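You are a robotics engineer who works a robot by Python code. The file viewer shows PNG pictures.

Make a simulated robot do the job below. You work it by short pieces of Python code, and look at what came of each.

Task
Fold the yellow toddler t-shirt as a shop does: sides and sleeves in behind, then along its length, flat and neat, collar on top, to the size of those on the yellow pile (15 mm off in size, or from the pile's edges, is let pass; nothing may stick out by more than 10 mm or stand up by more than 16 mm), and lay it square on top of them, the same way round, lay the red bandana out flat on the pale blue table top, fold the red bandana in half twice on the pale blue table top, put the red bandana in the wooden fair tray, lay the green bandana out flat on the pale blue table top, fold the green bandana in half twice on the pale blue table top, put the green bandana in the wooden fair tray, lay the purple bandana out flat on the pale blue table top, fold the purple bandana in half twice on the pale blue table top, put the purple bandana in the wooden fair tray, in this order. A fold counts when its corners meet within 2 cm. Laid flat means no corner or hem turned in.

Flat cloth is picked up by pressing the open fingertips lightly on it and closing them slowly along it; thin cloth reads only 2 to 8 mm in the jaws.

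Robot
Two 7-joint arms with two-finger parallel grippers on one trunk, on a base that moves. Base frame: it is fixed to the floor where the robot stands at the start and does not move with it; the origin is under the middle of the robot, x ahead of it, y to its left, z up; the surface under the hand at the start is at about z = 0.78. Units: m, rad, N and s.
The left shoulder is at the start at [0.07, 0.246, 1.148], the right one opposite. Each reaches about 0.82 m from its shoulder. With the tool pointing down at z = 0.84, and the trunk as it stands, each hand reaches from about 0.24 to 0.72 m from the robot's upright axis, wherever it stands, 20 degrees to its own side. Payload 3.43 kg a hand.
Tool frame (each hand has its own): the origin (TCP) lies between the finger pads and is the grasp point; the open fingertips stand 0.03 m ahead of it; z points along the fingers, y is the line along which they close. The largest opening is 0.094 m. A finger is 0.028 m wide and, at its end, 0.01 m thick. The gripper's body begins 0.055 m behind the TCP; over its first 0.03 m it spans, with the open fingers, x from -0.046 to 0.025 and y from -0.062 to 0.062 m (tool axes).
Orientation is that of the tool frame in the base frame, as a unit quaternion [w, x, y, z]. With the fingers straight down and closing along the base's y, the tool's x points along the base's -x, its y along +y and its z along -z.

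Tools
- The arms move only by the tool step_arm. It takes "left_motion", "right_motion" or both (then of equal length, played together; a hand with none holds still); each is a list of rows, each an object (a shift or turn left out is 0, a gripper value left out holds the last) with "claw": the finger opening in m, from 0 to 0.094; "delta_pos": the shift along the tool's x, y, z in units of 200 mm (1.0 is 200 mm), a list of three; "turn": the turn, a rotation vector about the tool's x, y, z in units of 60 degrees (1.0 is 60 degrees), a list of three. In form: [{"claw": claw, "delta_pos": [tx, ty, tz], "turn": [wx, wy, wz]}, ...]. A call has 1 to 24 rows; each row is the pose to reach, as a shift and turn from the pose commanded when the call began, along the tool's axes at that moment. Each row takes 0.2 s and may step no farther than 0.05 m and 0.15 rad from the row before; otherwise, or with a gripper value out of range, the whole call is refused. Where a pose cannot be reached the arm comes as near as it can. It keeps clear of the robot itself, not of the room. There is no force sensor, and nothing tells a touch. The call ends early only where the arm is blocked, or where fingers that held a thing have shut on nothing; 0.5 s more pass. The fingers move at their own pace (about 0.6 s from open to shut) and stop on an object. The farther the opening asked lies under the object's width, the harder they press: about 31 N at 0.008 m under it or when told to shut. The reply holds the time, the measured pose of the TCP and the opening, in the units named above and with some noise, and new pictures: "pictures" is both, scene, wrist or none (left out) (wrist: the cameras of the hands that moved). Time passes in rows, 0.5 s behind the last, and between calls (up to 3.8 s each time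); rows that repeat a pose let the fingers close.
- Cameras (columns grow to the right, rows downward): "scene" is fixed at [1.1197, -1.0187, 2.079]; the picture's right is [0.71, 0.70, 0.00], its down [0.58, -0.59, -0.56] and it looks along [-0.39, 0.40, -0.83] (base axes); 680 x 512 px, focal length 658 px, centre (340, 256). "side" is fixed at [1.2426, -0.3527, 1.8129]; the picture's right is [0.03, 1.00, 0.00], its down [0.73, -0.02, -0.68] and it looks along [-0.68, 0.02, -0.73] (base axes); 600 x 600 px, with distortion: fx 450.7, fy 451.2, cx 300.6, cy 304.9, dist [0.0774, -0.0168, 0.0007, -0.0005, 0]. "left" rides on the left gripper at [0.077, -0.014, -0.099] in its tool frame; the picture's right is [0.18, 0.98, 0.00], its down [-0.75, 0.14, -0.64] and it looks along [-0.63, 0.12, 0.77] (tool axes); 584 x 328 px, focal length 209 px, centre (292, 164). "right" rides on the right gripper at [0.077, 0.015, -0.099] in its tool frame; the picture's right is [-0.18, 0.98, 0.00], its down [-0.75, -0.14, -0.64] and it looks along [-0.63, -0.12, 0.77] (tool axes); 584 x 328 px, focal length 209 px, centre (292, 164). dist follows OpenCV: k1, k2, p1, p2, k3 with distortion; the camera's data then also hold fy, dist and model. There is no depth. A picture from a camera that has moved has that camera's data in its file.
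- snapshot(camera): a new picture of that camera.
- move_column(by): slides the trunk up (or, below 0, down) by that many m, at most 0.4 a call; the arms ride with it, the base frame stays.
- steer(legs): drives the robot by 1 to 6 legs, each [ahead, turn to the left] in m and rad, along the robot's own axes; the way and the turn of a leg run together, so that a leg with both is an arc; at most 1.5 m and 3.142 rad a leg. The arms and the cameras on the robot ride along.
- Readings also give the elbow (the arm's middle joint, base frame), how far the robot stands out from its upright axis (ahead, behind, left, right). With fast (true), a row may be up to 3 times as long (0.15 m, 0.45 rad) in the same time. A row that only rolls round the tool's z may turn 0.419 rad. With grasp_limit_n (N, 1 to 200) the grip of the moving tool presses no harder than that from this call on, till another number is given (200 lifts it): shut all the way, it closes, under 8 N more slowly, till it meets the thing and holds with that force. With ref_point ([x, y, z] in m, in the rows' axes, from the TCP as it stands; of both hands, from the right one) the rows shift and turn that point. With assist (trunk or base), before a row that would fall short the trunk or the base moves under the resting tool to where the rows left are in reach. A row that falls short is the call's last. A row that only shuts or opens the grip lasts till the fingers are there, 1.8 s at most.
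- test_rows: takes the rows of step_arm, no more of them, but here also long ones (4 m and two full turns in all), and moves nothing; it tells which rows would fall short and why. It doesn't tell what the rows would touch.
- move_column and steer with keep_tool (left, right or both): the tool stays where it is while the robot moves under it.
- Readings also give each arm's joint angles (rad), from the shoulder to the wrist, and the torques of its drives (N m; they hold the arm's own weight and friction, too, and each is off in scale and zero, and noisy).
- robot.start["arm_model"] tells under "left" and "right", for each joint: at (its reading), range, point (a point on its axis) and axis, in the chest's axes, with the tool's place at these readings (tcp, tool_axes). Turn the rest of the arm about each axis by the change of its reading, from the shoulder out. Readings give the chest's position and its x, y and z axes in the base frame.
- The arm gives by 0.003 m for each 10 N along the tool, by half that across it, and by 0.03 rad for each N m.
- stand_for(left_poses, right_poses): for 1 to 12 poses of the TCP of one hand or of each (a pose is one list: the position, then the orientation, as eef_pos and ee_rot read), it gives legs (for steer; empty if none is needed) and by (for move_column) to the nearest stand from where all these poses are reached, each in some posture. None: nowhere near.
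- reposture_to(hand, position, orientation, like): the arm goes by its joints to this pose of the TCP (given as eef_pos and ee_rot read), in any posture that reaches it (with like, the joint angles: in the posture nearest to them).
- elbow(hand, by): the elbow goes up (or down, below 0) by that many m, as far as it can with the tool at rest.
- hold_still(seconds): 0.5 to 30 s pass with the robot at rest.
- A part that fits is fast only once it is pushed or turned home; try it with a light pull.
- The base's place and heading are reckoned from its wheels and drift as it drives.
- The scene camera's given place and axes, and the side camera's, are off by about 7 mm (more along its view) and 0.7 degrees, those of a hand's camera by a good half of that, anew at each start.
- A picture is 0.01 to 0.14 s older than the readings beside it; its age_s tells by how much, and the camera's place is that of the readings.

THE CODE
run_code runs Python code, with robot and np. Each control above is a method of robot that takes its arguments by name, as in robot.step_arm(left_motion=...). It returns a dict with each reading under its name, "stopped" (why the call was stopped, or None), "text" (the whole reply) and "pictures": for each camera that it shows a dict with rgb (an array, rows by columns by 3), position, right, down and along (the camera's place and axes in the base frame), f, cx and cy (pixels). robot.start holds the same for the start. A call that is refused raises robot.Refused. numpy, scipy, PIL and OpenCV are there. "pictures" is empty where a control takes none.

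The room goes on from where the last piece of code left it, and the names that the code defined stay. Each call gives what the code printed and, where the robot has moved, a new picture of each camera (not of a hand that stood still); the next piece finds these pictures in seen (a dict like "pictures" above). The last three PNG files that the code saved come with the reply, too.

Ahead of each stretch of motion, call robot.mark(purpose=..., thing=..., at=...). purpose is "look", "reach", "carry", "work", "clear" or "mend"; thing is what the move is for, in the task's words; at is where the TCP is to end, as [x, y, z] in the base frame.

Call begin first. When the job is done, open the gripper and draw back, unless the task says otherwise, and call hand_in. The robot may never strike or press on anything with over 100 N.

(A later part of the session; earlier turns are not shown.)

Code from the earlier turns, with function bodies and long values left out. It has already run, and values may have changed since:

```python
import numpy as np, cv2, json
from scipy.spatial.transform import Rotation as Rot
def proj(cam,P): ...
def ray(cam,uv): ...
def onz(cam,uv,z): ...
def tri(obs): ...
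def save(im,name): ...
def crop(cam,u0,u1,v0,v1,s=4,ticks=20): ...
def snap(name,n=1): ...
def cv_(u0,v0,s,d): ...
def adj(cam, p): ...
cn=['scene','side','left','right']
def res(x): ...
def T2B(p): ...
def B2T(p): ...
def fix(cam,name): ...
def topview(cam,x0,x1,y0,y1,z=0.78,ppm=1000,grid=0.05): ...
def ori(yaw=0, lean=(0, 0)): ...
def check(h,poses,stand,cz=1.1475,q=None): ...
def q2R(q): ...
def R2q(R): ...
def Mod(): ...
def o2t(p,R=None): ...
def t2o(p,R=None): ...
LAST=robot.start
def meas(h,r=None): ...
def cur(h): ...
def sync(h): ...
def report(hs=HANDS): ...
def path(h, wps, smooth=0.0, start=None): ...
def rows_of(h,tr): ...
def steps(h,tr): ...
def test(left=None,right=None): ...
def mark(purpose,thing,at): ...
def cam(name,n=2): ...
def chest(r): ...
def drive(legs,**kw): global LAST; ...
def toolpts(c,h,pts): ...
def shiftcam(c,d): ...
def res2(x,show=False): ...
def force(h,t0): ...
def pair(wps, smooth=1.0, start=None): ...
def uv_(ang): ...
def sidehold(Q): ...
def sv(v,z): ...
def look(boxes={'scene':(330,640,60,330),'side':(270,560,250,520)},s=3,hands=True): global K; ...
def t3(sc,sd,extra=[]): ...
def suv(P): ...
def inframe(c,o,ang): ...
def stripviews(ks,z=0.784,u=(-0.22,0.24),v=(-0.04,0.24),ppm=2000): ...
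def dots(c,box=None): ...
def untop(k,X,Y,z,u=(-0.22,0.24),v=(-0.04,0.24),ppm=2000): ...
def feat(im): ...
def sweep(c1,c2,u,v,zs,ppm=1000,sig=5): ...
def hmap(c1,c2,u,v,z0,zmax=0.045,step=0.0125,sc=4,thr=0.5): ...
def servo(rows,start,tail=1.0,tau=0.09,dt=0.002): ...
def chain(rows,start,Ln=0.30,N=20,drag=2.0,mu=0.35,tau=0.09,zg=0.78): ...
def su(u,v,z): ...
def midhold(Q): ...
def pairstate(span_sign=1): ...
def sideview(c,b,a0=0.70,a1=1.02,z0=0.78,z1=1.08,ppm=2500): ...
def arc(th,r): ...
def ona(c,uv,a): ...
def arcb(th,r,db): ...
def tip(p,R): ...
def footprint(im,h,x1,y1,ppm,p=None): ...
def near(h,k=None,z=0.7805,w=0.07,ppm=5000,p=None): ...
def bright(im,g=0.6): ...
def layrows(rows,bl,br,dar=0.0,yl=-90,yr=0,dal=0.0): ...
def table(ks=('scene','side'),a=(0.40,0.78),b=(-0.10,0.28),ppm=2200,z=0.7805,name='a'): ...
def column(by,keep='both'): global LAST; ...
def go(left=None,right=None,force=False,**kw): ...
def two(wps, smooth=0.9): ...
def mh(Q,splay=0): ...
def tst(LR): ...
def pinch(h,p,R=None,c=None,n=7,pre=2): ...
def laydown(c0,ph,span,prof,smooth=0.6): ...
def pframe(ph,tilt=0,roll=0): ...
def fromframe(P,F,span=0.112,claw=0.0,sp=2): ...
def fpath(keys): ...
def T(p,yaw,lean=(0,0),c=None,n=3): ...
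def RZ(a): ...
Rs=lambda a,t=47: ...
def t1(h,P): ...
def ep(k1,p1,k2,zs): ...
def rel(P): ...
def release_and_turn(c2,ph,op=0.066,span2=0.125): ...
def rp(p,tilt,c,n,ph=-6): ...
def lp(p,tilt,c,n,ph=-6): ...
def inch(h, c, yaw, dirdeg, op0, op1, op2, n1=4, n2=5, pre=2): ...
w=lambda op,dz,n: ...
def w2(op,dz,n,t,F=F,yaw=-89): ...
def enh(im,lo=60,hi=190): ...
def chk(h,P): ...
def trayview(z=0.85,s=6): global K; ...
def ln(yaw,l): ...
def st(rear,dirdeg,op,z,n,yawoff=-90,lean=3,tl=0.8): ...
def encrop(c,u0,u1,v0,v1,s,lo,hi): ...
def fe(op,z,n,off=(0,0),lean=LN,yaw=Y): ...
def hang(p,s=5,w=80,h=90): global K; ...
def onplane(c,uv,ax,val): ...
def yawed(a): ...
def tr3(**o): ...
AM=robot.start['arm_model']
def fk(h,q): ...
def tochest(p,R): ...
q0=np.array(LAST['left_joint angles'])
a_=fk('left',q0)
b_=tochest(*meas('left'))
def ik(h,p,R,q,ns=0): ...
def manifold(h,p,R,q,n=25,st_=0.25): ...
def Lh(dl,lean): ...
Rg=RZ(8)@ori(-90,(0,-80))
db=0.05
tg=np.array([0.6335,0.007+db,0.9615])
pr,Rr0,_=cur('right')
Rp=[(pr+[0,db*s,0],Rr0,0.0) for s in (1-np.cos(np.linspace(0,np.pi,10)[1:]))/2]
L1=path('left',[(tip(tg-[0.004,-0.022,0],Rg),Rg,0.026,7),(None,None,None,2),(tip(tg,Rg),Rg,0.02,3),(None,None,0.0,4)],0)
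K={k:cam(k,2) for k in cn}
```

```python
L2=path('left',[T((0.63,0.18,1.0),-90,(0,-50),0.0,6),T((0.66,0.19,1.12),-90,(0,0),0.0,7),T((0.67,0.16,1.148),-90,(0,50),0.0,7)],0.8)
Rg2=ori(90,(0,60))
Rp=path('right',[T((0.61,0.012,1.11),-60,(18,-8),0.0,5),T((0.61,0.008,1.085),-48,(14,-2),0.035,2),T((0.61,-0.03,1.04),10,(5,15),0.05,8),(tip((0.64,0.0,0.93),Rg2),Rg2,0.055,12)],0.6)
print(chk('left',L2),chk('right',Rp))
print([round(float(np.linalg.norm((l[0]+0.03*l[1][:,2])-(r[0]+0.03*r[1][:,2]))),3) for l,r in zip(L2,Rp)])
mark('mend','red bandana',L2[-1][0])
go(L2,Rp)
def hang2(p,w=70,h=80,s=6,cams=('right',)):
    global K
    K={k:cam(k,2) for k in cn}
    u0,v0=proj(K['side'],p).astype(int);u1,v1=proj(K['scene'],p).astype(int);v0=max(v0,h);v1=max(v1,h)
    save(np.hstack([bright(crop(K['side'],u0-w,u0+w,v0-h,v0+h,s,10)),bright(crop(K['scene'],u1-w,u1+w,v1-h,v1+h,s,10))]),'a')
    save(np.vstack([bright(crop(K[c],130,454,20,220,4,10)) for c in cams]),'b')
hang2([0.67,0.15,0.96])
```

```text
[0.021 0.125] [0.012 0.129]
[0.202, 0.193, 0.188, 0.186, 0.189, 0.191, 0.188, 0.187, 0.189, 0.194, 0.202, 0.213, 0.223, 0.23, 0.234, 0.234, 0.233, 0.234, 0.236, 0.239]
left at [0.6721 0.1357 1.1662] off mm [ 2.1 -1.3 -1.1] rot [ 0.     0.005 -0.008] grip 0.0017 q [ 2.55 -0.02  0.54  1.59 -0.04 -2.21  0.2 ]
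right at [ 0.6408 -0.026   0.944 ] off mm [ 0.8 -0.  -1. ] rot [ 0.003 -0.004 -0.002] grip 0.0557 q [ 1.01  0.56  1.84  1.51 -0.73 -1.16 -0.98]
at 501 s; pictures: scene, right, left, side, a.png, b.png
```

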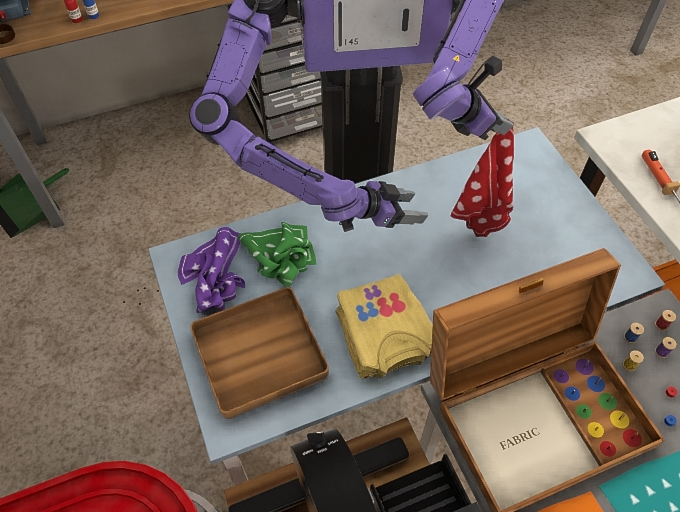

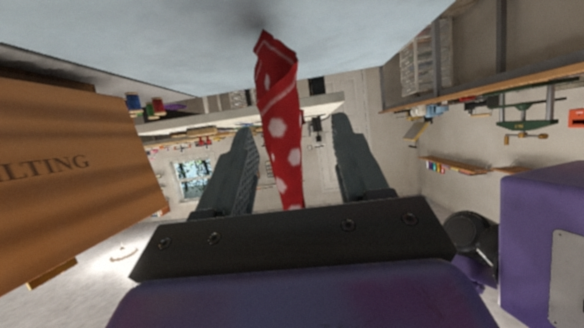

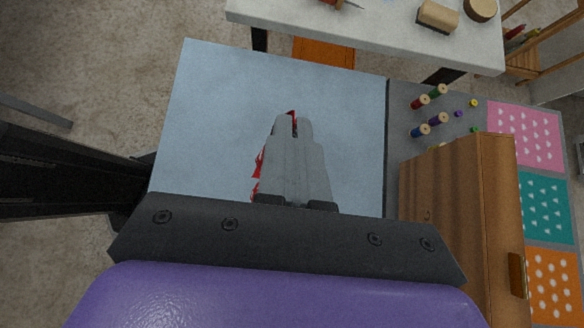

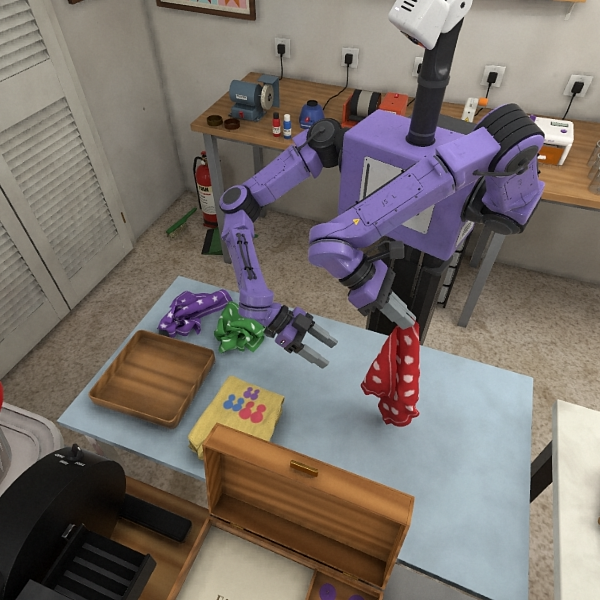

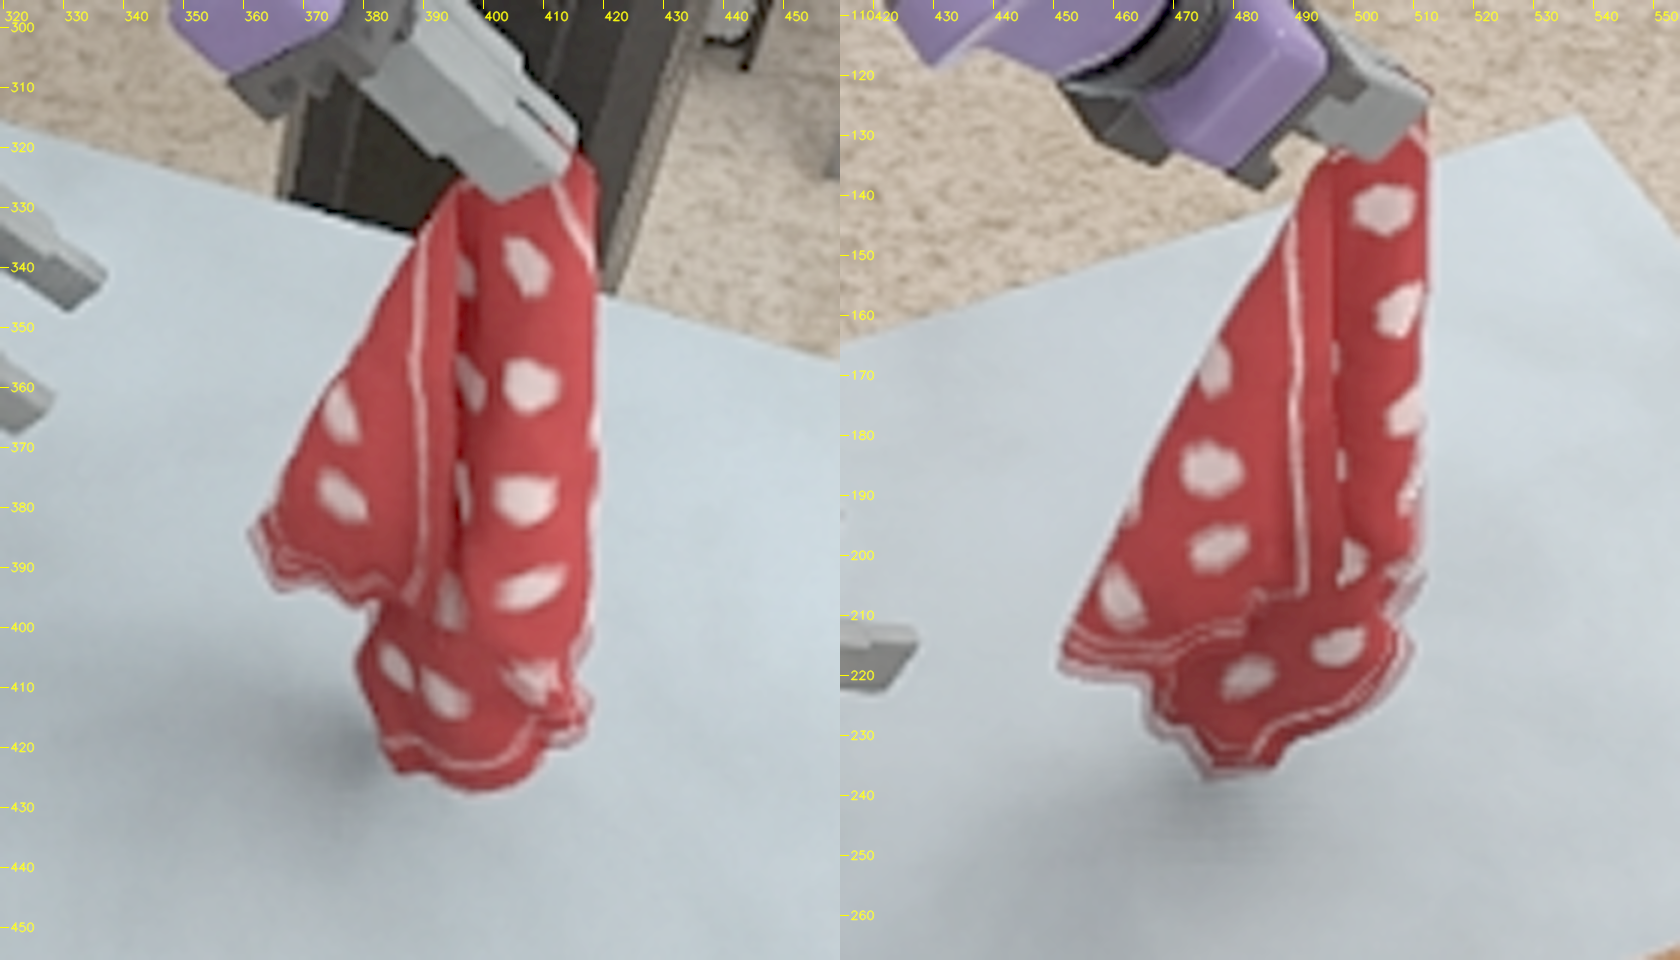

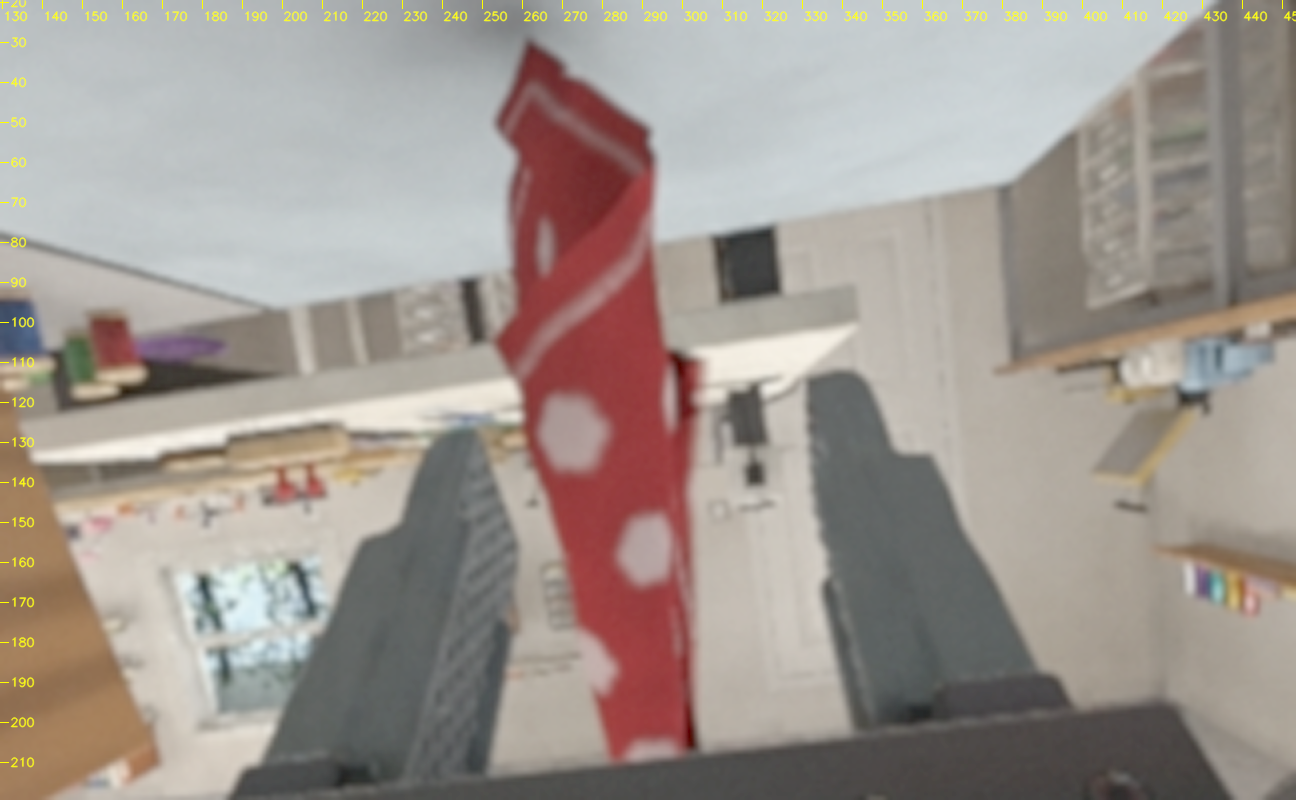

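```python
K={k:cam(k,1) for k in cn}
save(np.hstack([bright(crop(K['side'],350,430,345,435,10,10)),bright(crop(K['scene'],440,520,160,250,10,10))]),'a')
pl,Rl0,_=cur('left');tp=pl+0.03*Rl0[:,2]
for th in(135,150):
    for tgt in[(0.67,0.13,1.148),(0.69,0.11,1.148)]:
        Lp=[]
        ss=np.linspace(0,1,23)[1:];ss=0.5*ss+0.5*(1-np.cos(np.pi*ss))/2
        for s in ss:
            R=RZ(-th*s)@Rl0;Lp.append((tip(tp+(np.array(tgt)-tp)*s,R),R,0.0))
        print(th,tgt,chk('left',Lp),t1('left',Lp)[:200])
```

```text
135 (0.67, 0.13, 1.148) [0.002 0.137] left hand would fall short: row 16, 17, 18, 19, 20 (row 16: joint 4 at its end (1 is at the shoulder); short by 0.002 m and 0.122 rad; another posture of the arm reaches the last pose; with assist the
135 (0.69, 0.11, 1.148) [0.002 0.137] every row is in reach
150 (0.67, 0.13, 1.148) [0.003 0.153] left hand would fall short: row 14, 15, 16, 17, 18 (row 14: joint 4 at its end (1 is at the shoulder); short by 0.002 m and 0.052 rad; another posture of the arm reaches the last pose; with assist the
150 (0.69, 0.11, 1.148) [0.002 0.153] every row is in reach
at 501 s; pictures: scene, side, a.png
```

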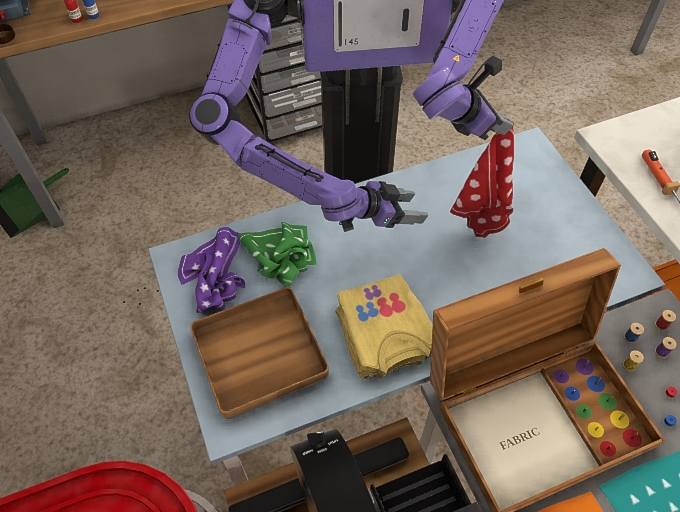

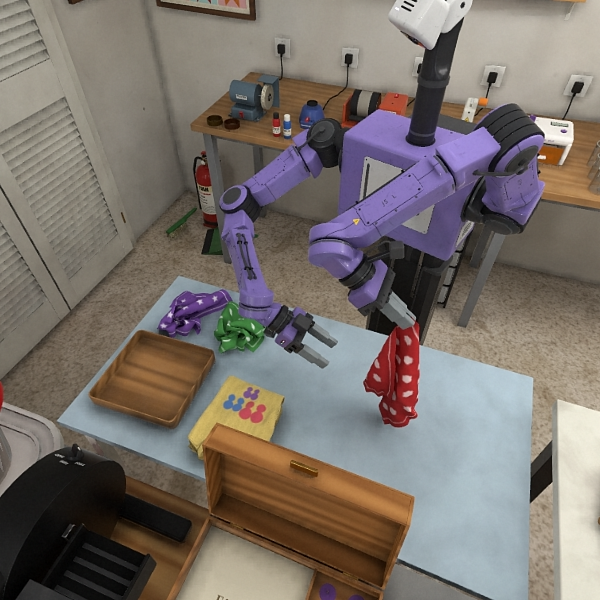

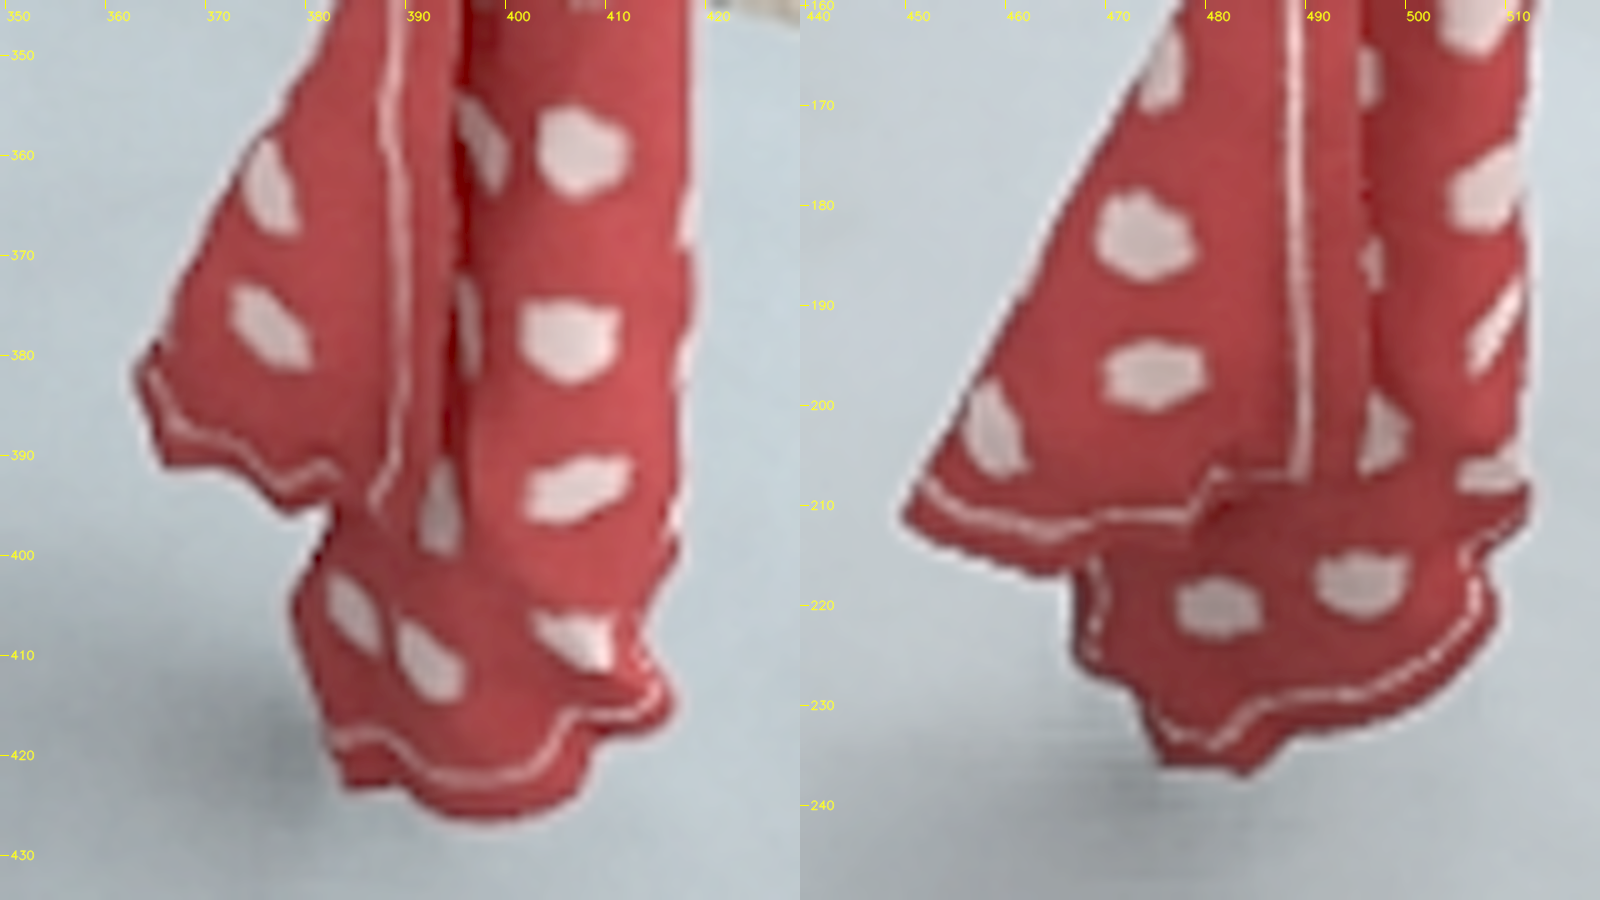

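```python
th=145;tgt=(0.69,0.11,1.148);Lp=[]
ss=np.linspace(0,1,24)[1:];ss=0.5*ss+0.5*(1-np.cos(np.pi*ss))/2
for s in ss:
    R=RZ(-th*s)@Rl0;Lp.append((tip(tp+(np.array(tgt)-tp)*s,R),R,0.0))
Rg2=ori(90,(0,72))
Rp=path('right',[(None,None,None,14),(tip((0.655,0.02,0.91),Rg2),Rg2,0.045,9)],0)
print(chk('left',Lp))
go(Lp,Rp)
robot.hold_still(seconds=1.0)
hang2([0.69,0.11,0.96])
```

```text
[0.002 0.141]
left at [0.6793 0.1276 1.1656] off mm [ 2.5 -1.2 -1.7] rot [ 0.006  0.008 -0.01 ] grip 0.0017 q [ 2.25  1.39  1.15  2.33 -1.29 -0.98 -2.57]
right at [ 0.6559 -0.0084  0.9183] off mm [ 0.9  0.1 -1. ] rot [-0.007 -0.006 -0.001] grip 0.0447 q [ 0.87  0.43  1.94  1.3  -0.57 -1.22 -1.21]
at 508 s; pictures: scene, right, left, side, a.png, b.png
```

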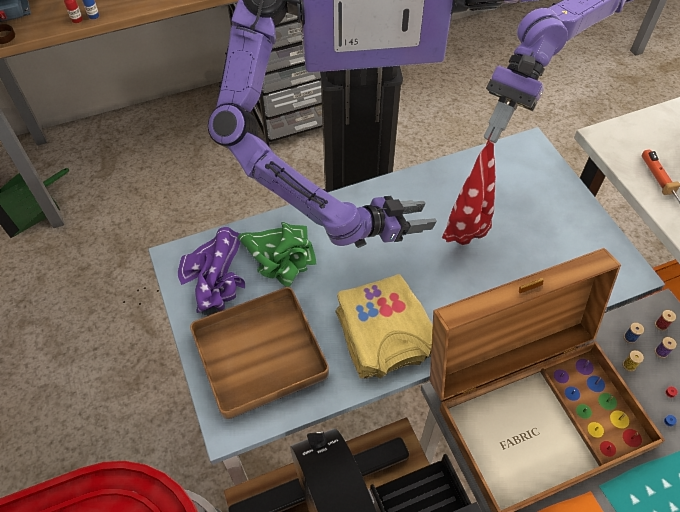

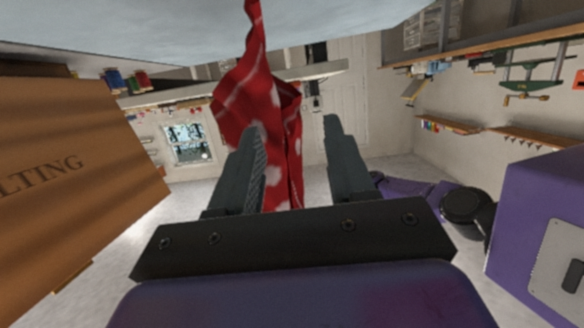

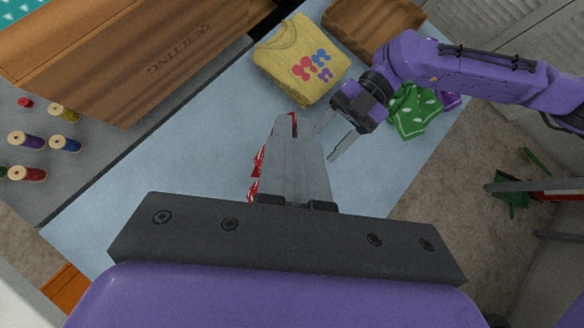

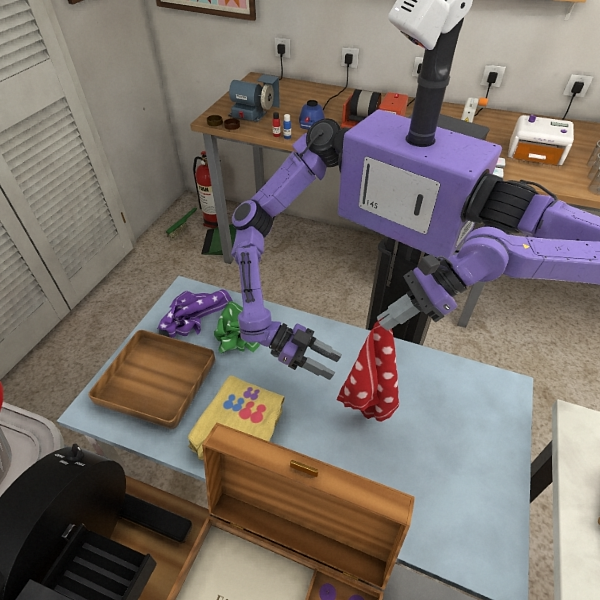

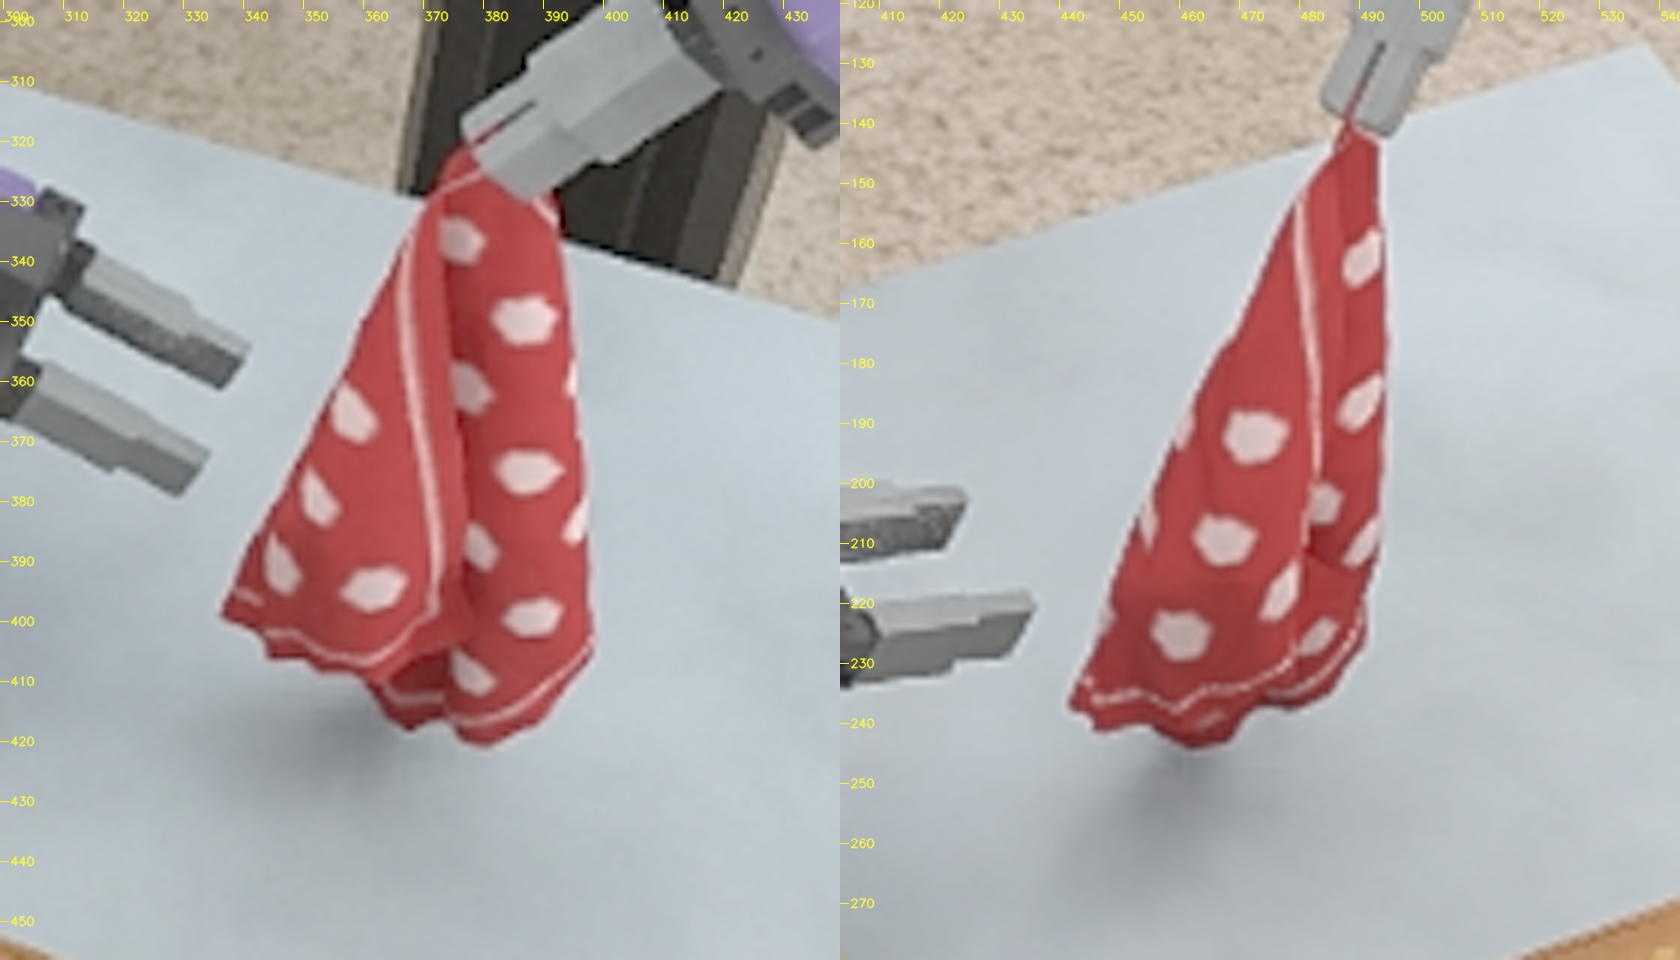

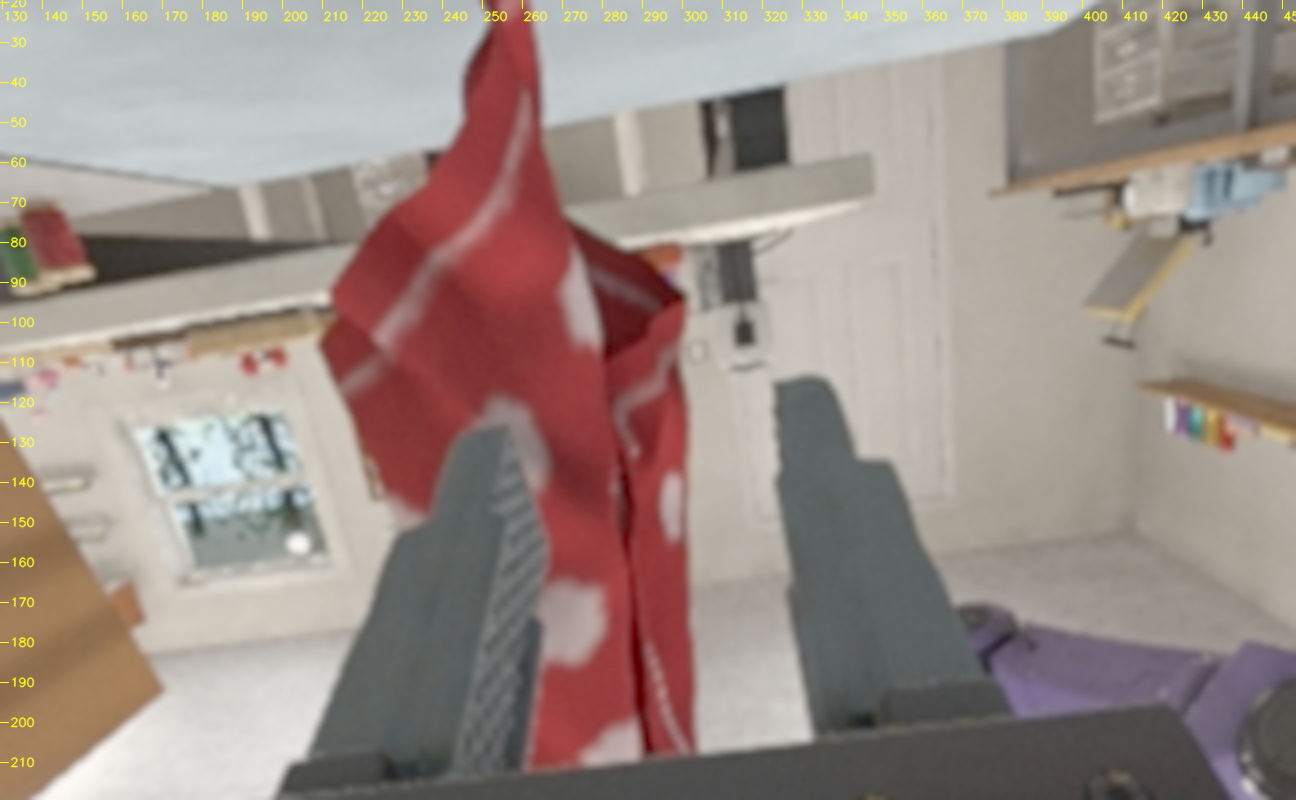

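```python
pl,Rl1,_=cur('left');tp=pl+0.03*Rl1[:,2]
for th,le,tgt in[(145,88,(0.72,0.10,1.148)),(125,88,(0.745,0.10,1.148)),(145,95,(0.72,0.10,1.148))]:
    R=Lh(90-th,le);Lp=path('left',[(tip(tgt,R),R,0.0,8)],0)
    print(th,le,chk('left',Lp),t1('left',Lp)[:200])
tr3(side=(377,402),scene=(481,218))
tr3(side=(336.5,399),scene=(442,237))
tr3(side=(398,404),scene=(491,222))
```

```text
145 88 [0.004 0.083] left hand would fall short: row 8 (row 8: joint 5 at its end (1 is at the shoulder); short by 0.004 m and 0.087 rad; another posture of the arm reaches the last pose; with assist the robot looks for a
125 88 [0.006 0.093] left hand would fall short: row 8 (row 8: joint 3, 5 at its end (1 is at the shoulder); short by 0.004 m and 0.052 rad; another posture of the arm reaches the last pose; with assist the robot looks fo
145 95 [0.004 0.098] left hand would fall short: row 7, 8 (row 7: joint 5 at its end (1 is at the shoulder); short by 0.006 m and 0.105 rad; another posture of the arm reaches the last pose; with assist the robot looks fo
[0.6993 0.1377 0.8902] [(0.2, -0.6), (0.2, 0.6)] {'left': (258.0, 182.3), 'right': (259.6, 102.5)}
[0.7011 0.0439 0.8583] [(0.8, -2.7), (1.0, 2.8)] {'left': (288.0, 149.9), 'right': (223.7, 71.5)}
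[0.6735 0.1837 0.8435] [(-1.7, 5.1), (-1.4, -5.1)] {'left': (252.0, 209.2), 'right': (277.7, 60.9)}
at 508 s; pictures: scene, side
```

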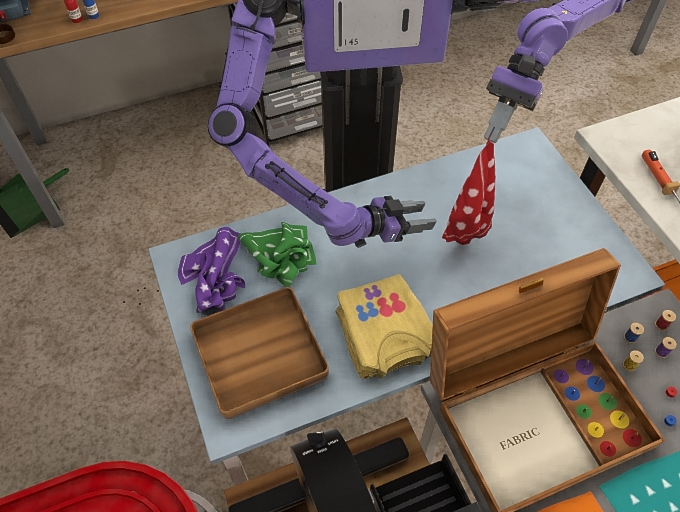

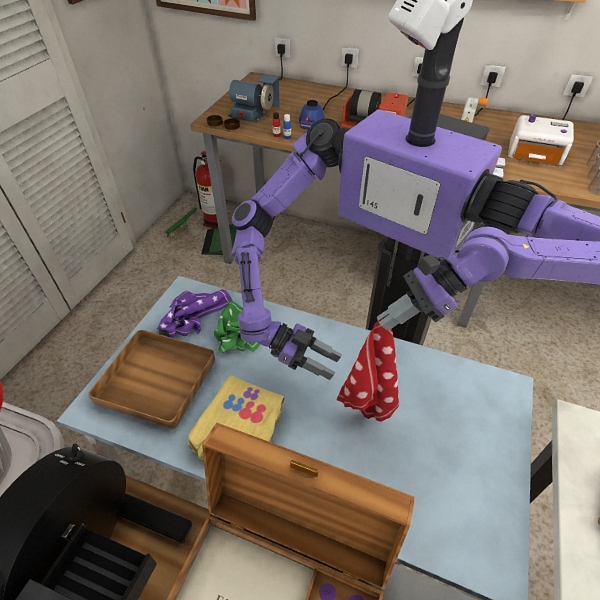

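```python
for th,le,tgt in[(70,88,(0.70,0.13,1.148)),(55,88,(0.69,0.14,1.148))]:
    Lp=[];ss=np.linspace(0,1,17)[1:];ss=0.5*ss+0.5*(1-np.cos(np.pi*ss))/2
    for s in ss:
        R=Lh(90-(145+(th-145)*s),50+(le-50)*s**1.5);Lp.append((tip(tp+(np.array(tgt)-tp)*s,R),R,0.0))
    print(th,le,chk('left',Lp),t1('left',Lp)[:200])
```

```text
70 88 [0.002 0.12 ] left hand would fall short: row 7, 8, 9, 10, 11, 12, 13, 14, 15, 16 (row 7: joint 4 at its end (1 is at the shoulder); short by 0.004 m and 0.14 rad; another posture of the arm reaches the last pose; 
55 88 [0.002 0.139] left hand would fall short: row 6, 7, 8, 9, 10, 11, 12, 13, 14, 15, 16 (row 6: joint 4 at its end (1 is at the shoulder); short by 0.003 m and 0.122 rad; another posture of the arm reaches the last po
at 508 s; pictures: scene, side
```

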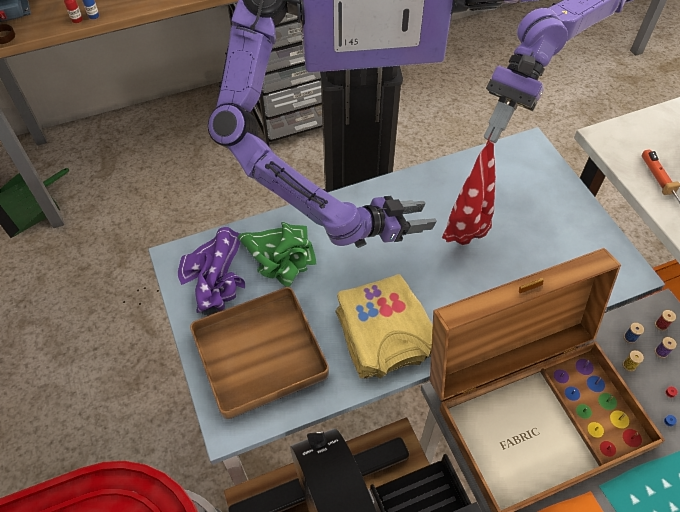

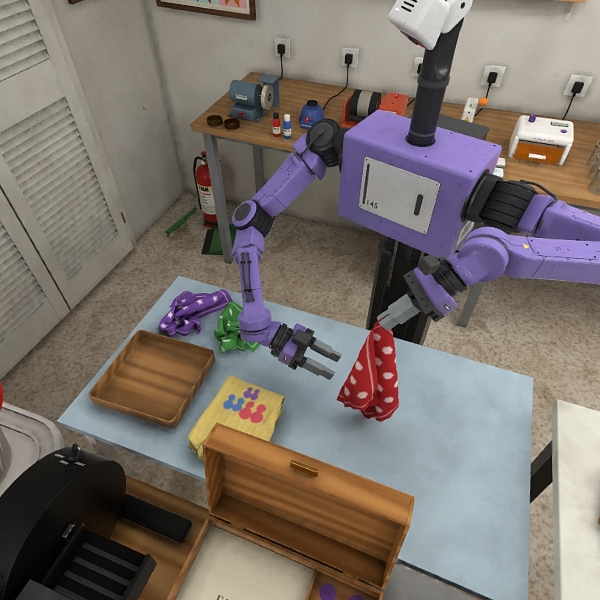

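```python
R=Lh(90-145,82);Lp=path('left',[(tip((0.712,0.125,1.15),R),R,0.0,7)],0)
print(t1('left',Lp));go(Lp)
robot.hold_still(seconds=0.8)
hang2([0.69,0.11,0.96])
```

```text
every row is in reach
left at [0.6966 0.1482 1.1534] off mm [ 1.7 -1.1 -0.8] rot [ 0.002  0.009 -0.006] grip 0.0017 q [ 2.12  1.68  0.95  2.41 -2.06 -0.17 -2.66]
at 512 s; pictures: scene, left, side, a.png, b.png
```

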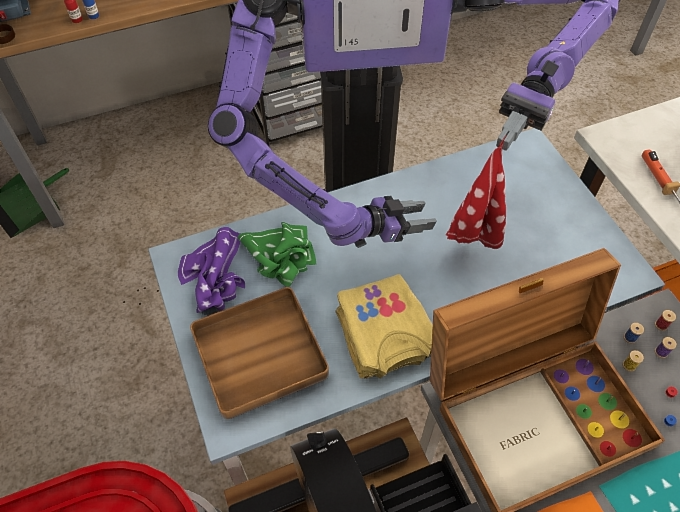

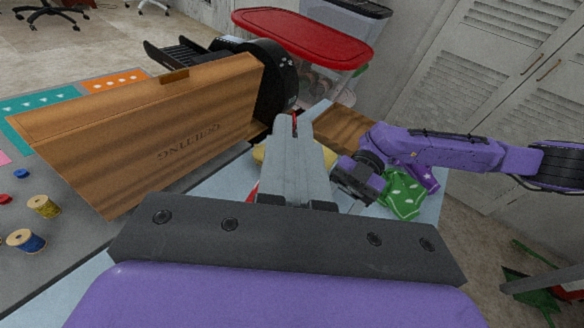

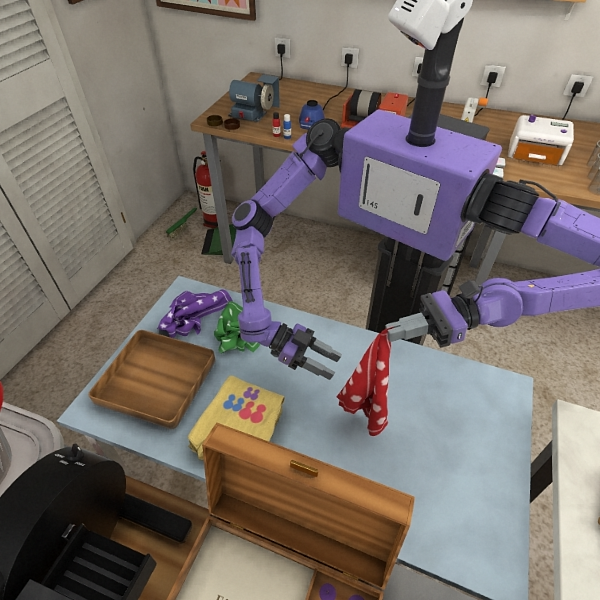

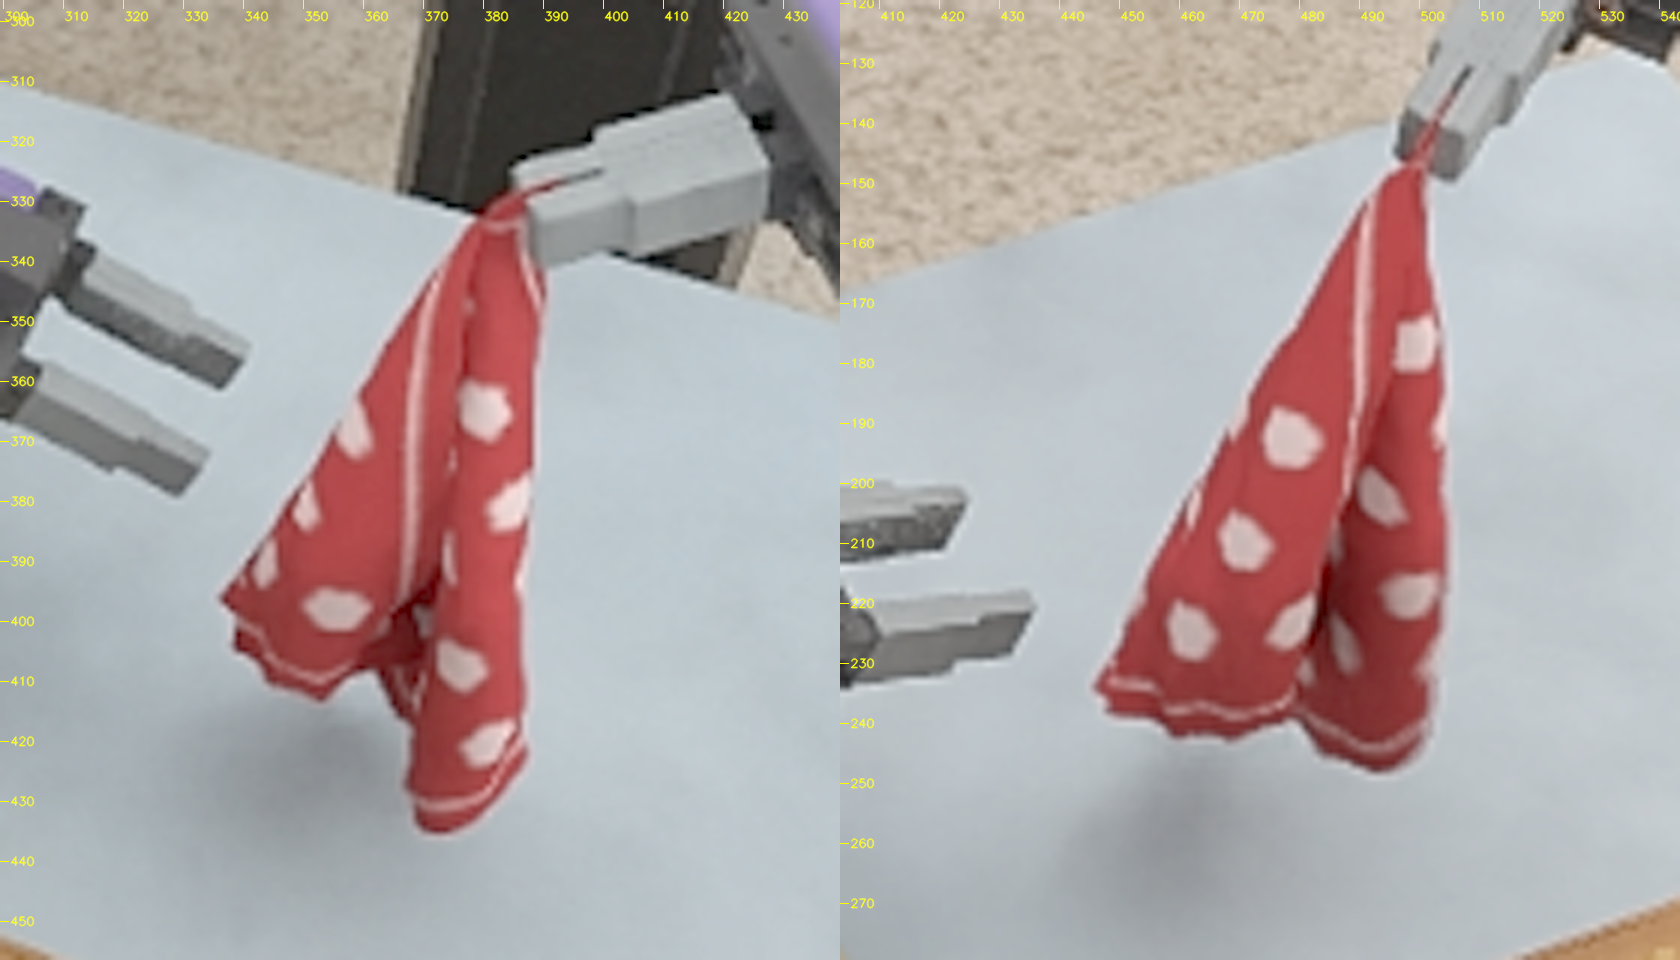

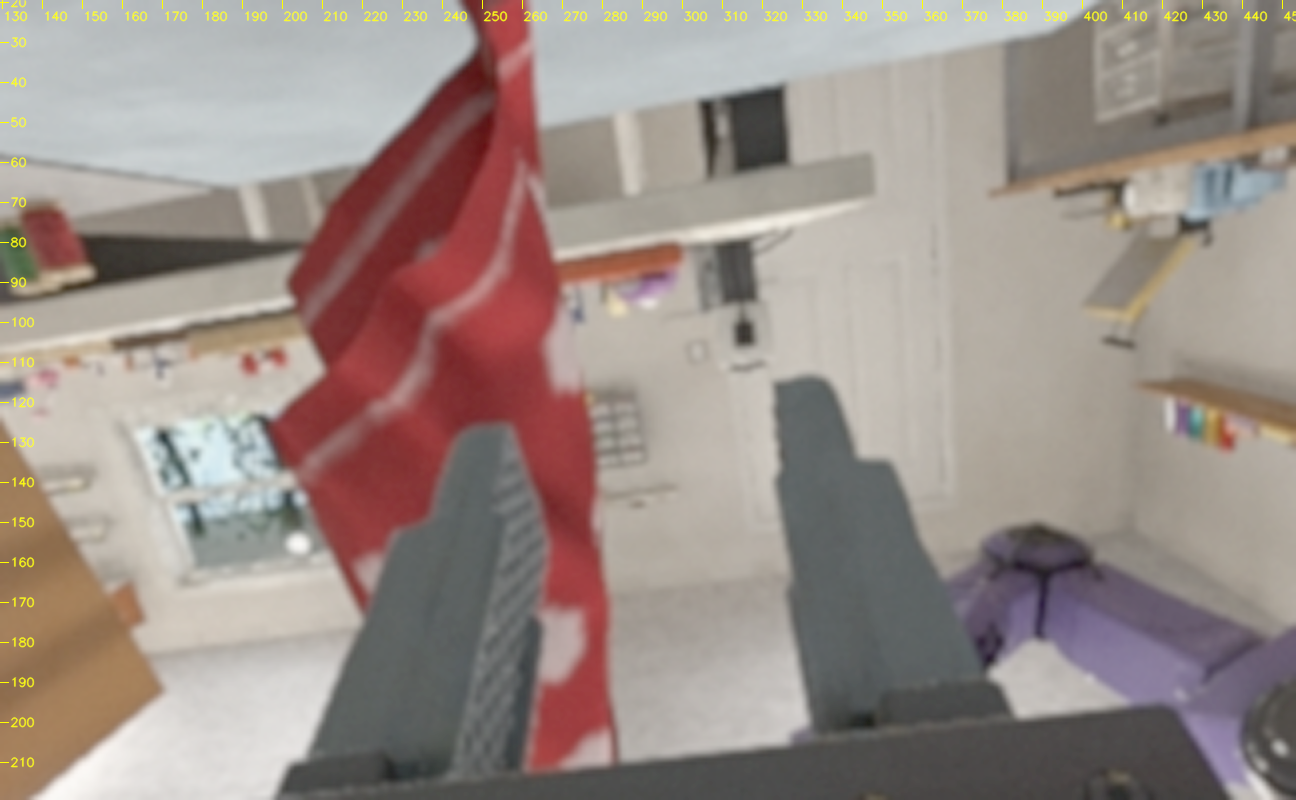

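```python
pl,Rl1,_=cur('left');tp=pl+0.03*Rl1[:,2]
def lturn(th0,th1,le0,le1,tgt,bul,n):
    Lp=[];ss=np.linspace(0,1,n+1)[1:];ss=0.5*ss+0.5*(1-np.cos(np.pi*ss))/2
    for s in ss:
        R=Lh(90-(th0+(th1-th0)*s),le0+(le1-le0)*s);Lp.append((tip(tp+(np.array(tgt)-tp)*s+np.array(bul)*np.sin(np.pi*s**0.7),R),R,0.0))
    return Lp
for th,tgt,bul in[(60,(0.72,0.13,1.15),(0.05,-0.01,0)),(60,(0.73,0.13,1.15),(0.06,0.0,0)),(50,(0.71,0.13,1.15),(0.06,-0.01,0))]:
    Lp=lturn(145,th,82,80,tgt,bul,16);print(th,chk('left',Lp),t1('left',Lp)[:200])
```

```text
60 [0.015 0.119] every row is in reach
60 [0.018 0.119] every row is in reach
50 [0.017 0.133] left hand would fall short: row 15, 16 (row 15: joint 5, 6 at its end (1 is at the shoulder); short by 0.004 m and 0.035 rad; another posture of the arm reaches the last pose; with assist the robot lo
at 512 s; pictures: scene, side
```

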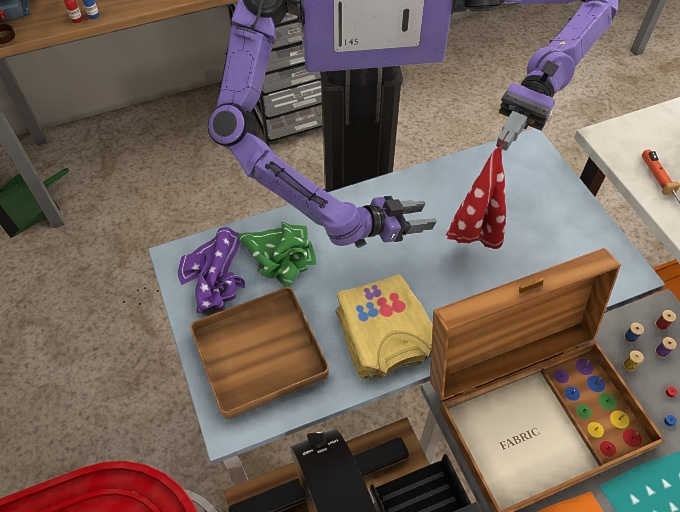

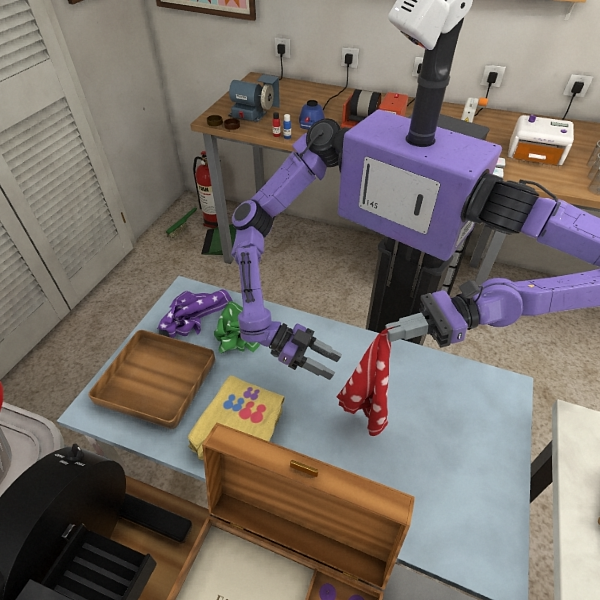

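```python
Lp=lturn(145,65,82,78,(0.715,0.135,1.15),(0.05,-0.012,0),15);print(chk('left',Lp),t1('left',Lp)[:200])
go(Lp)
robot.hold_still(seconds=0.8)
hang2([0.71,0.13,0.96])
```

```text
[0.015 0.12 ] every row is in reach
left at [0.6905 0.1203 1.1551] off mm [ 2.1 -2.3 -1.1] rot [ 0.008  0.007 -0.007] grip 0.0017 q [ 2.1   0.52  1.07  2.23 -1.09 -2.83  0.33]
at 519 s; pictures: scene, left, side, a.png, b.png
```

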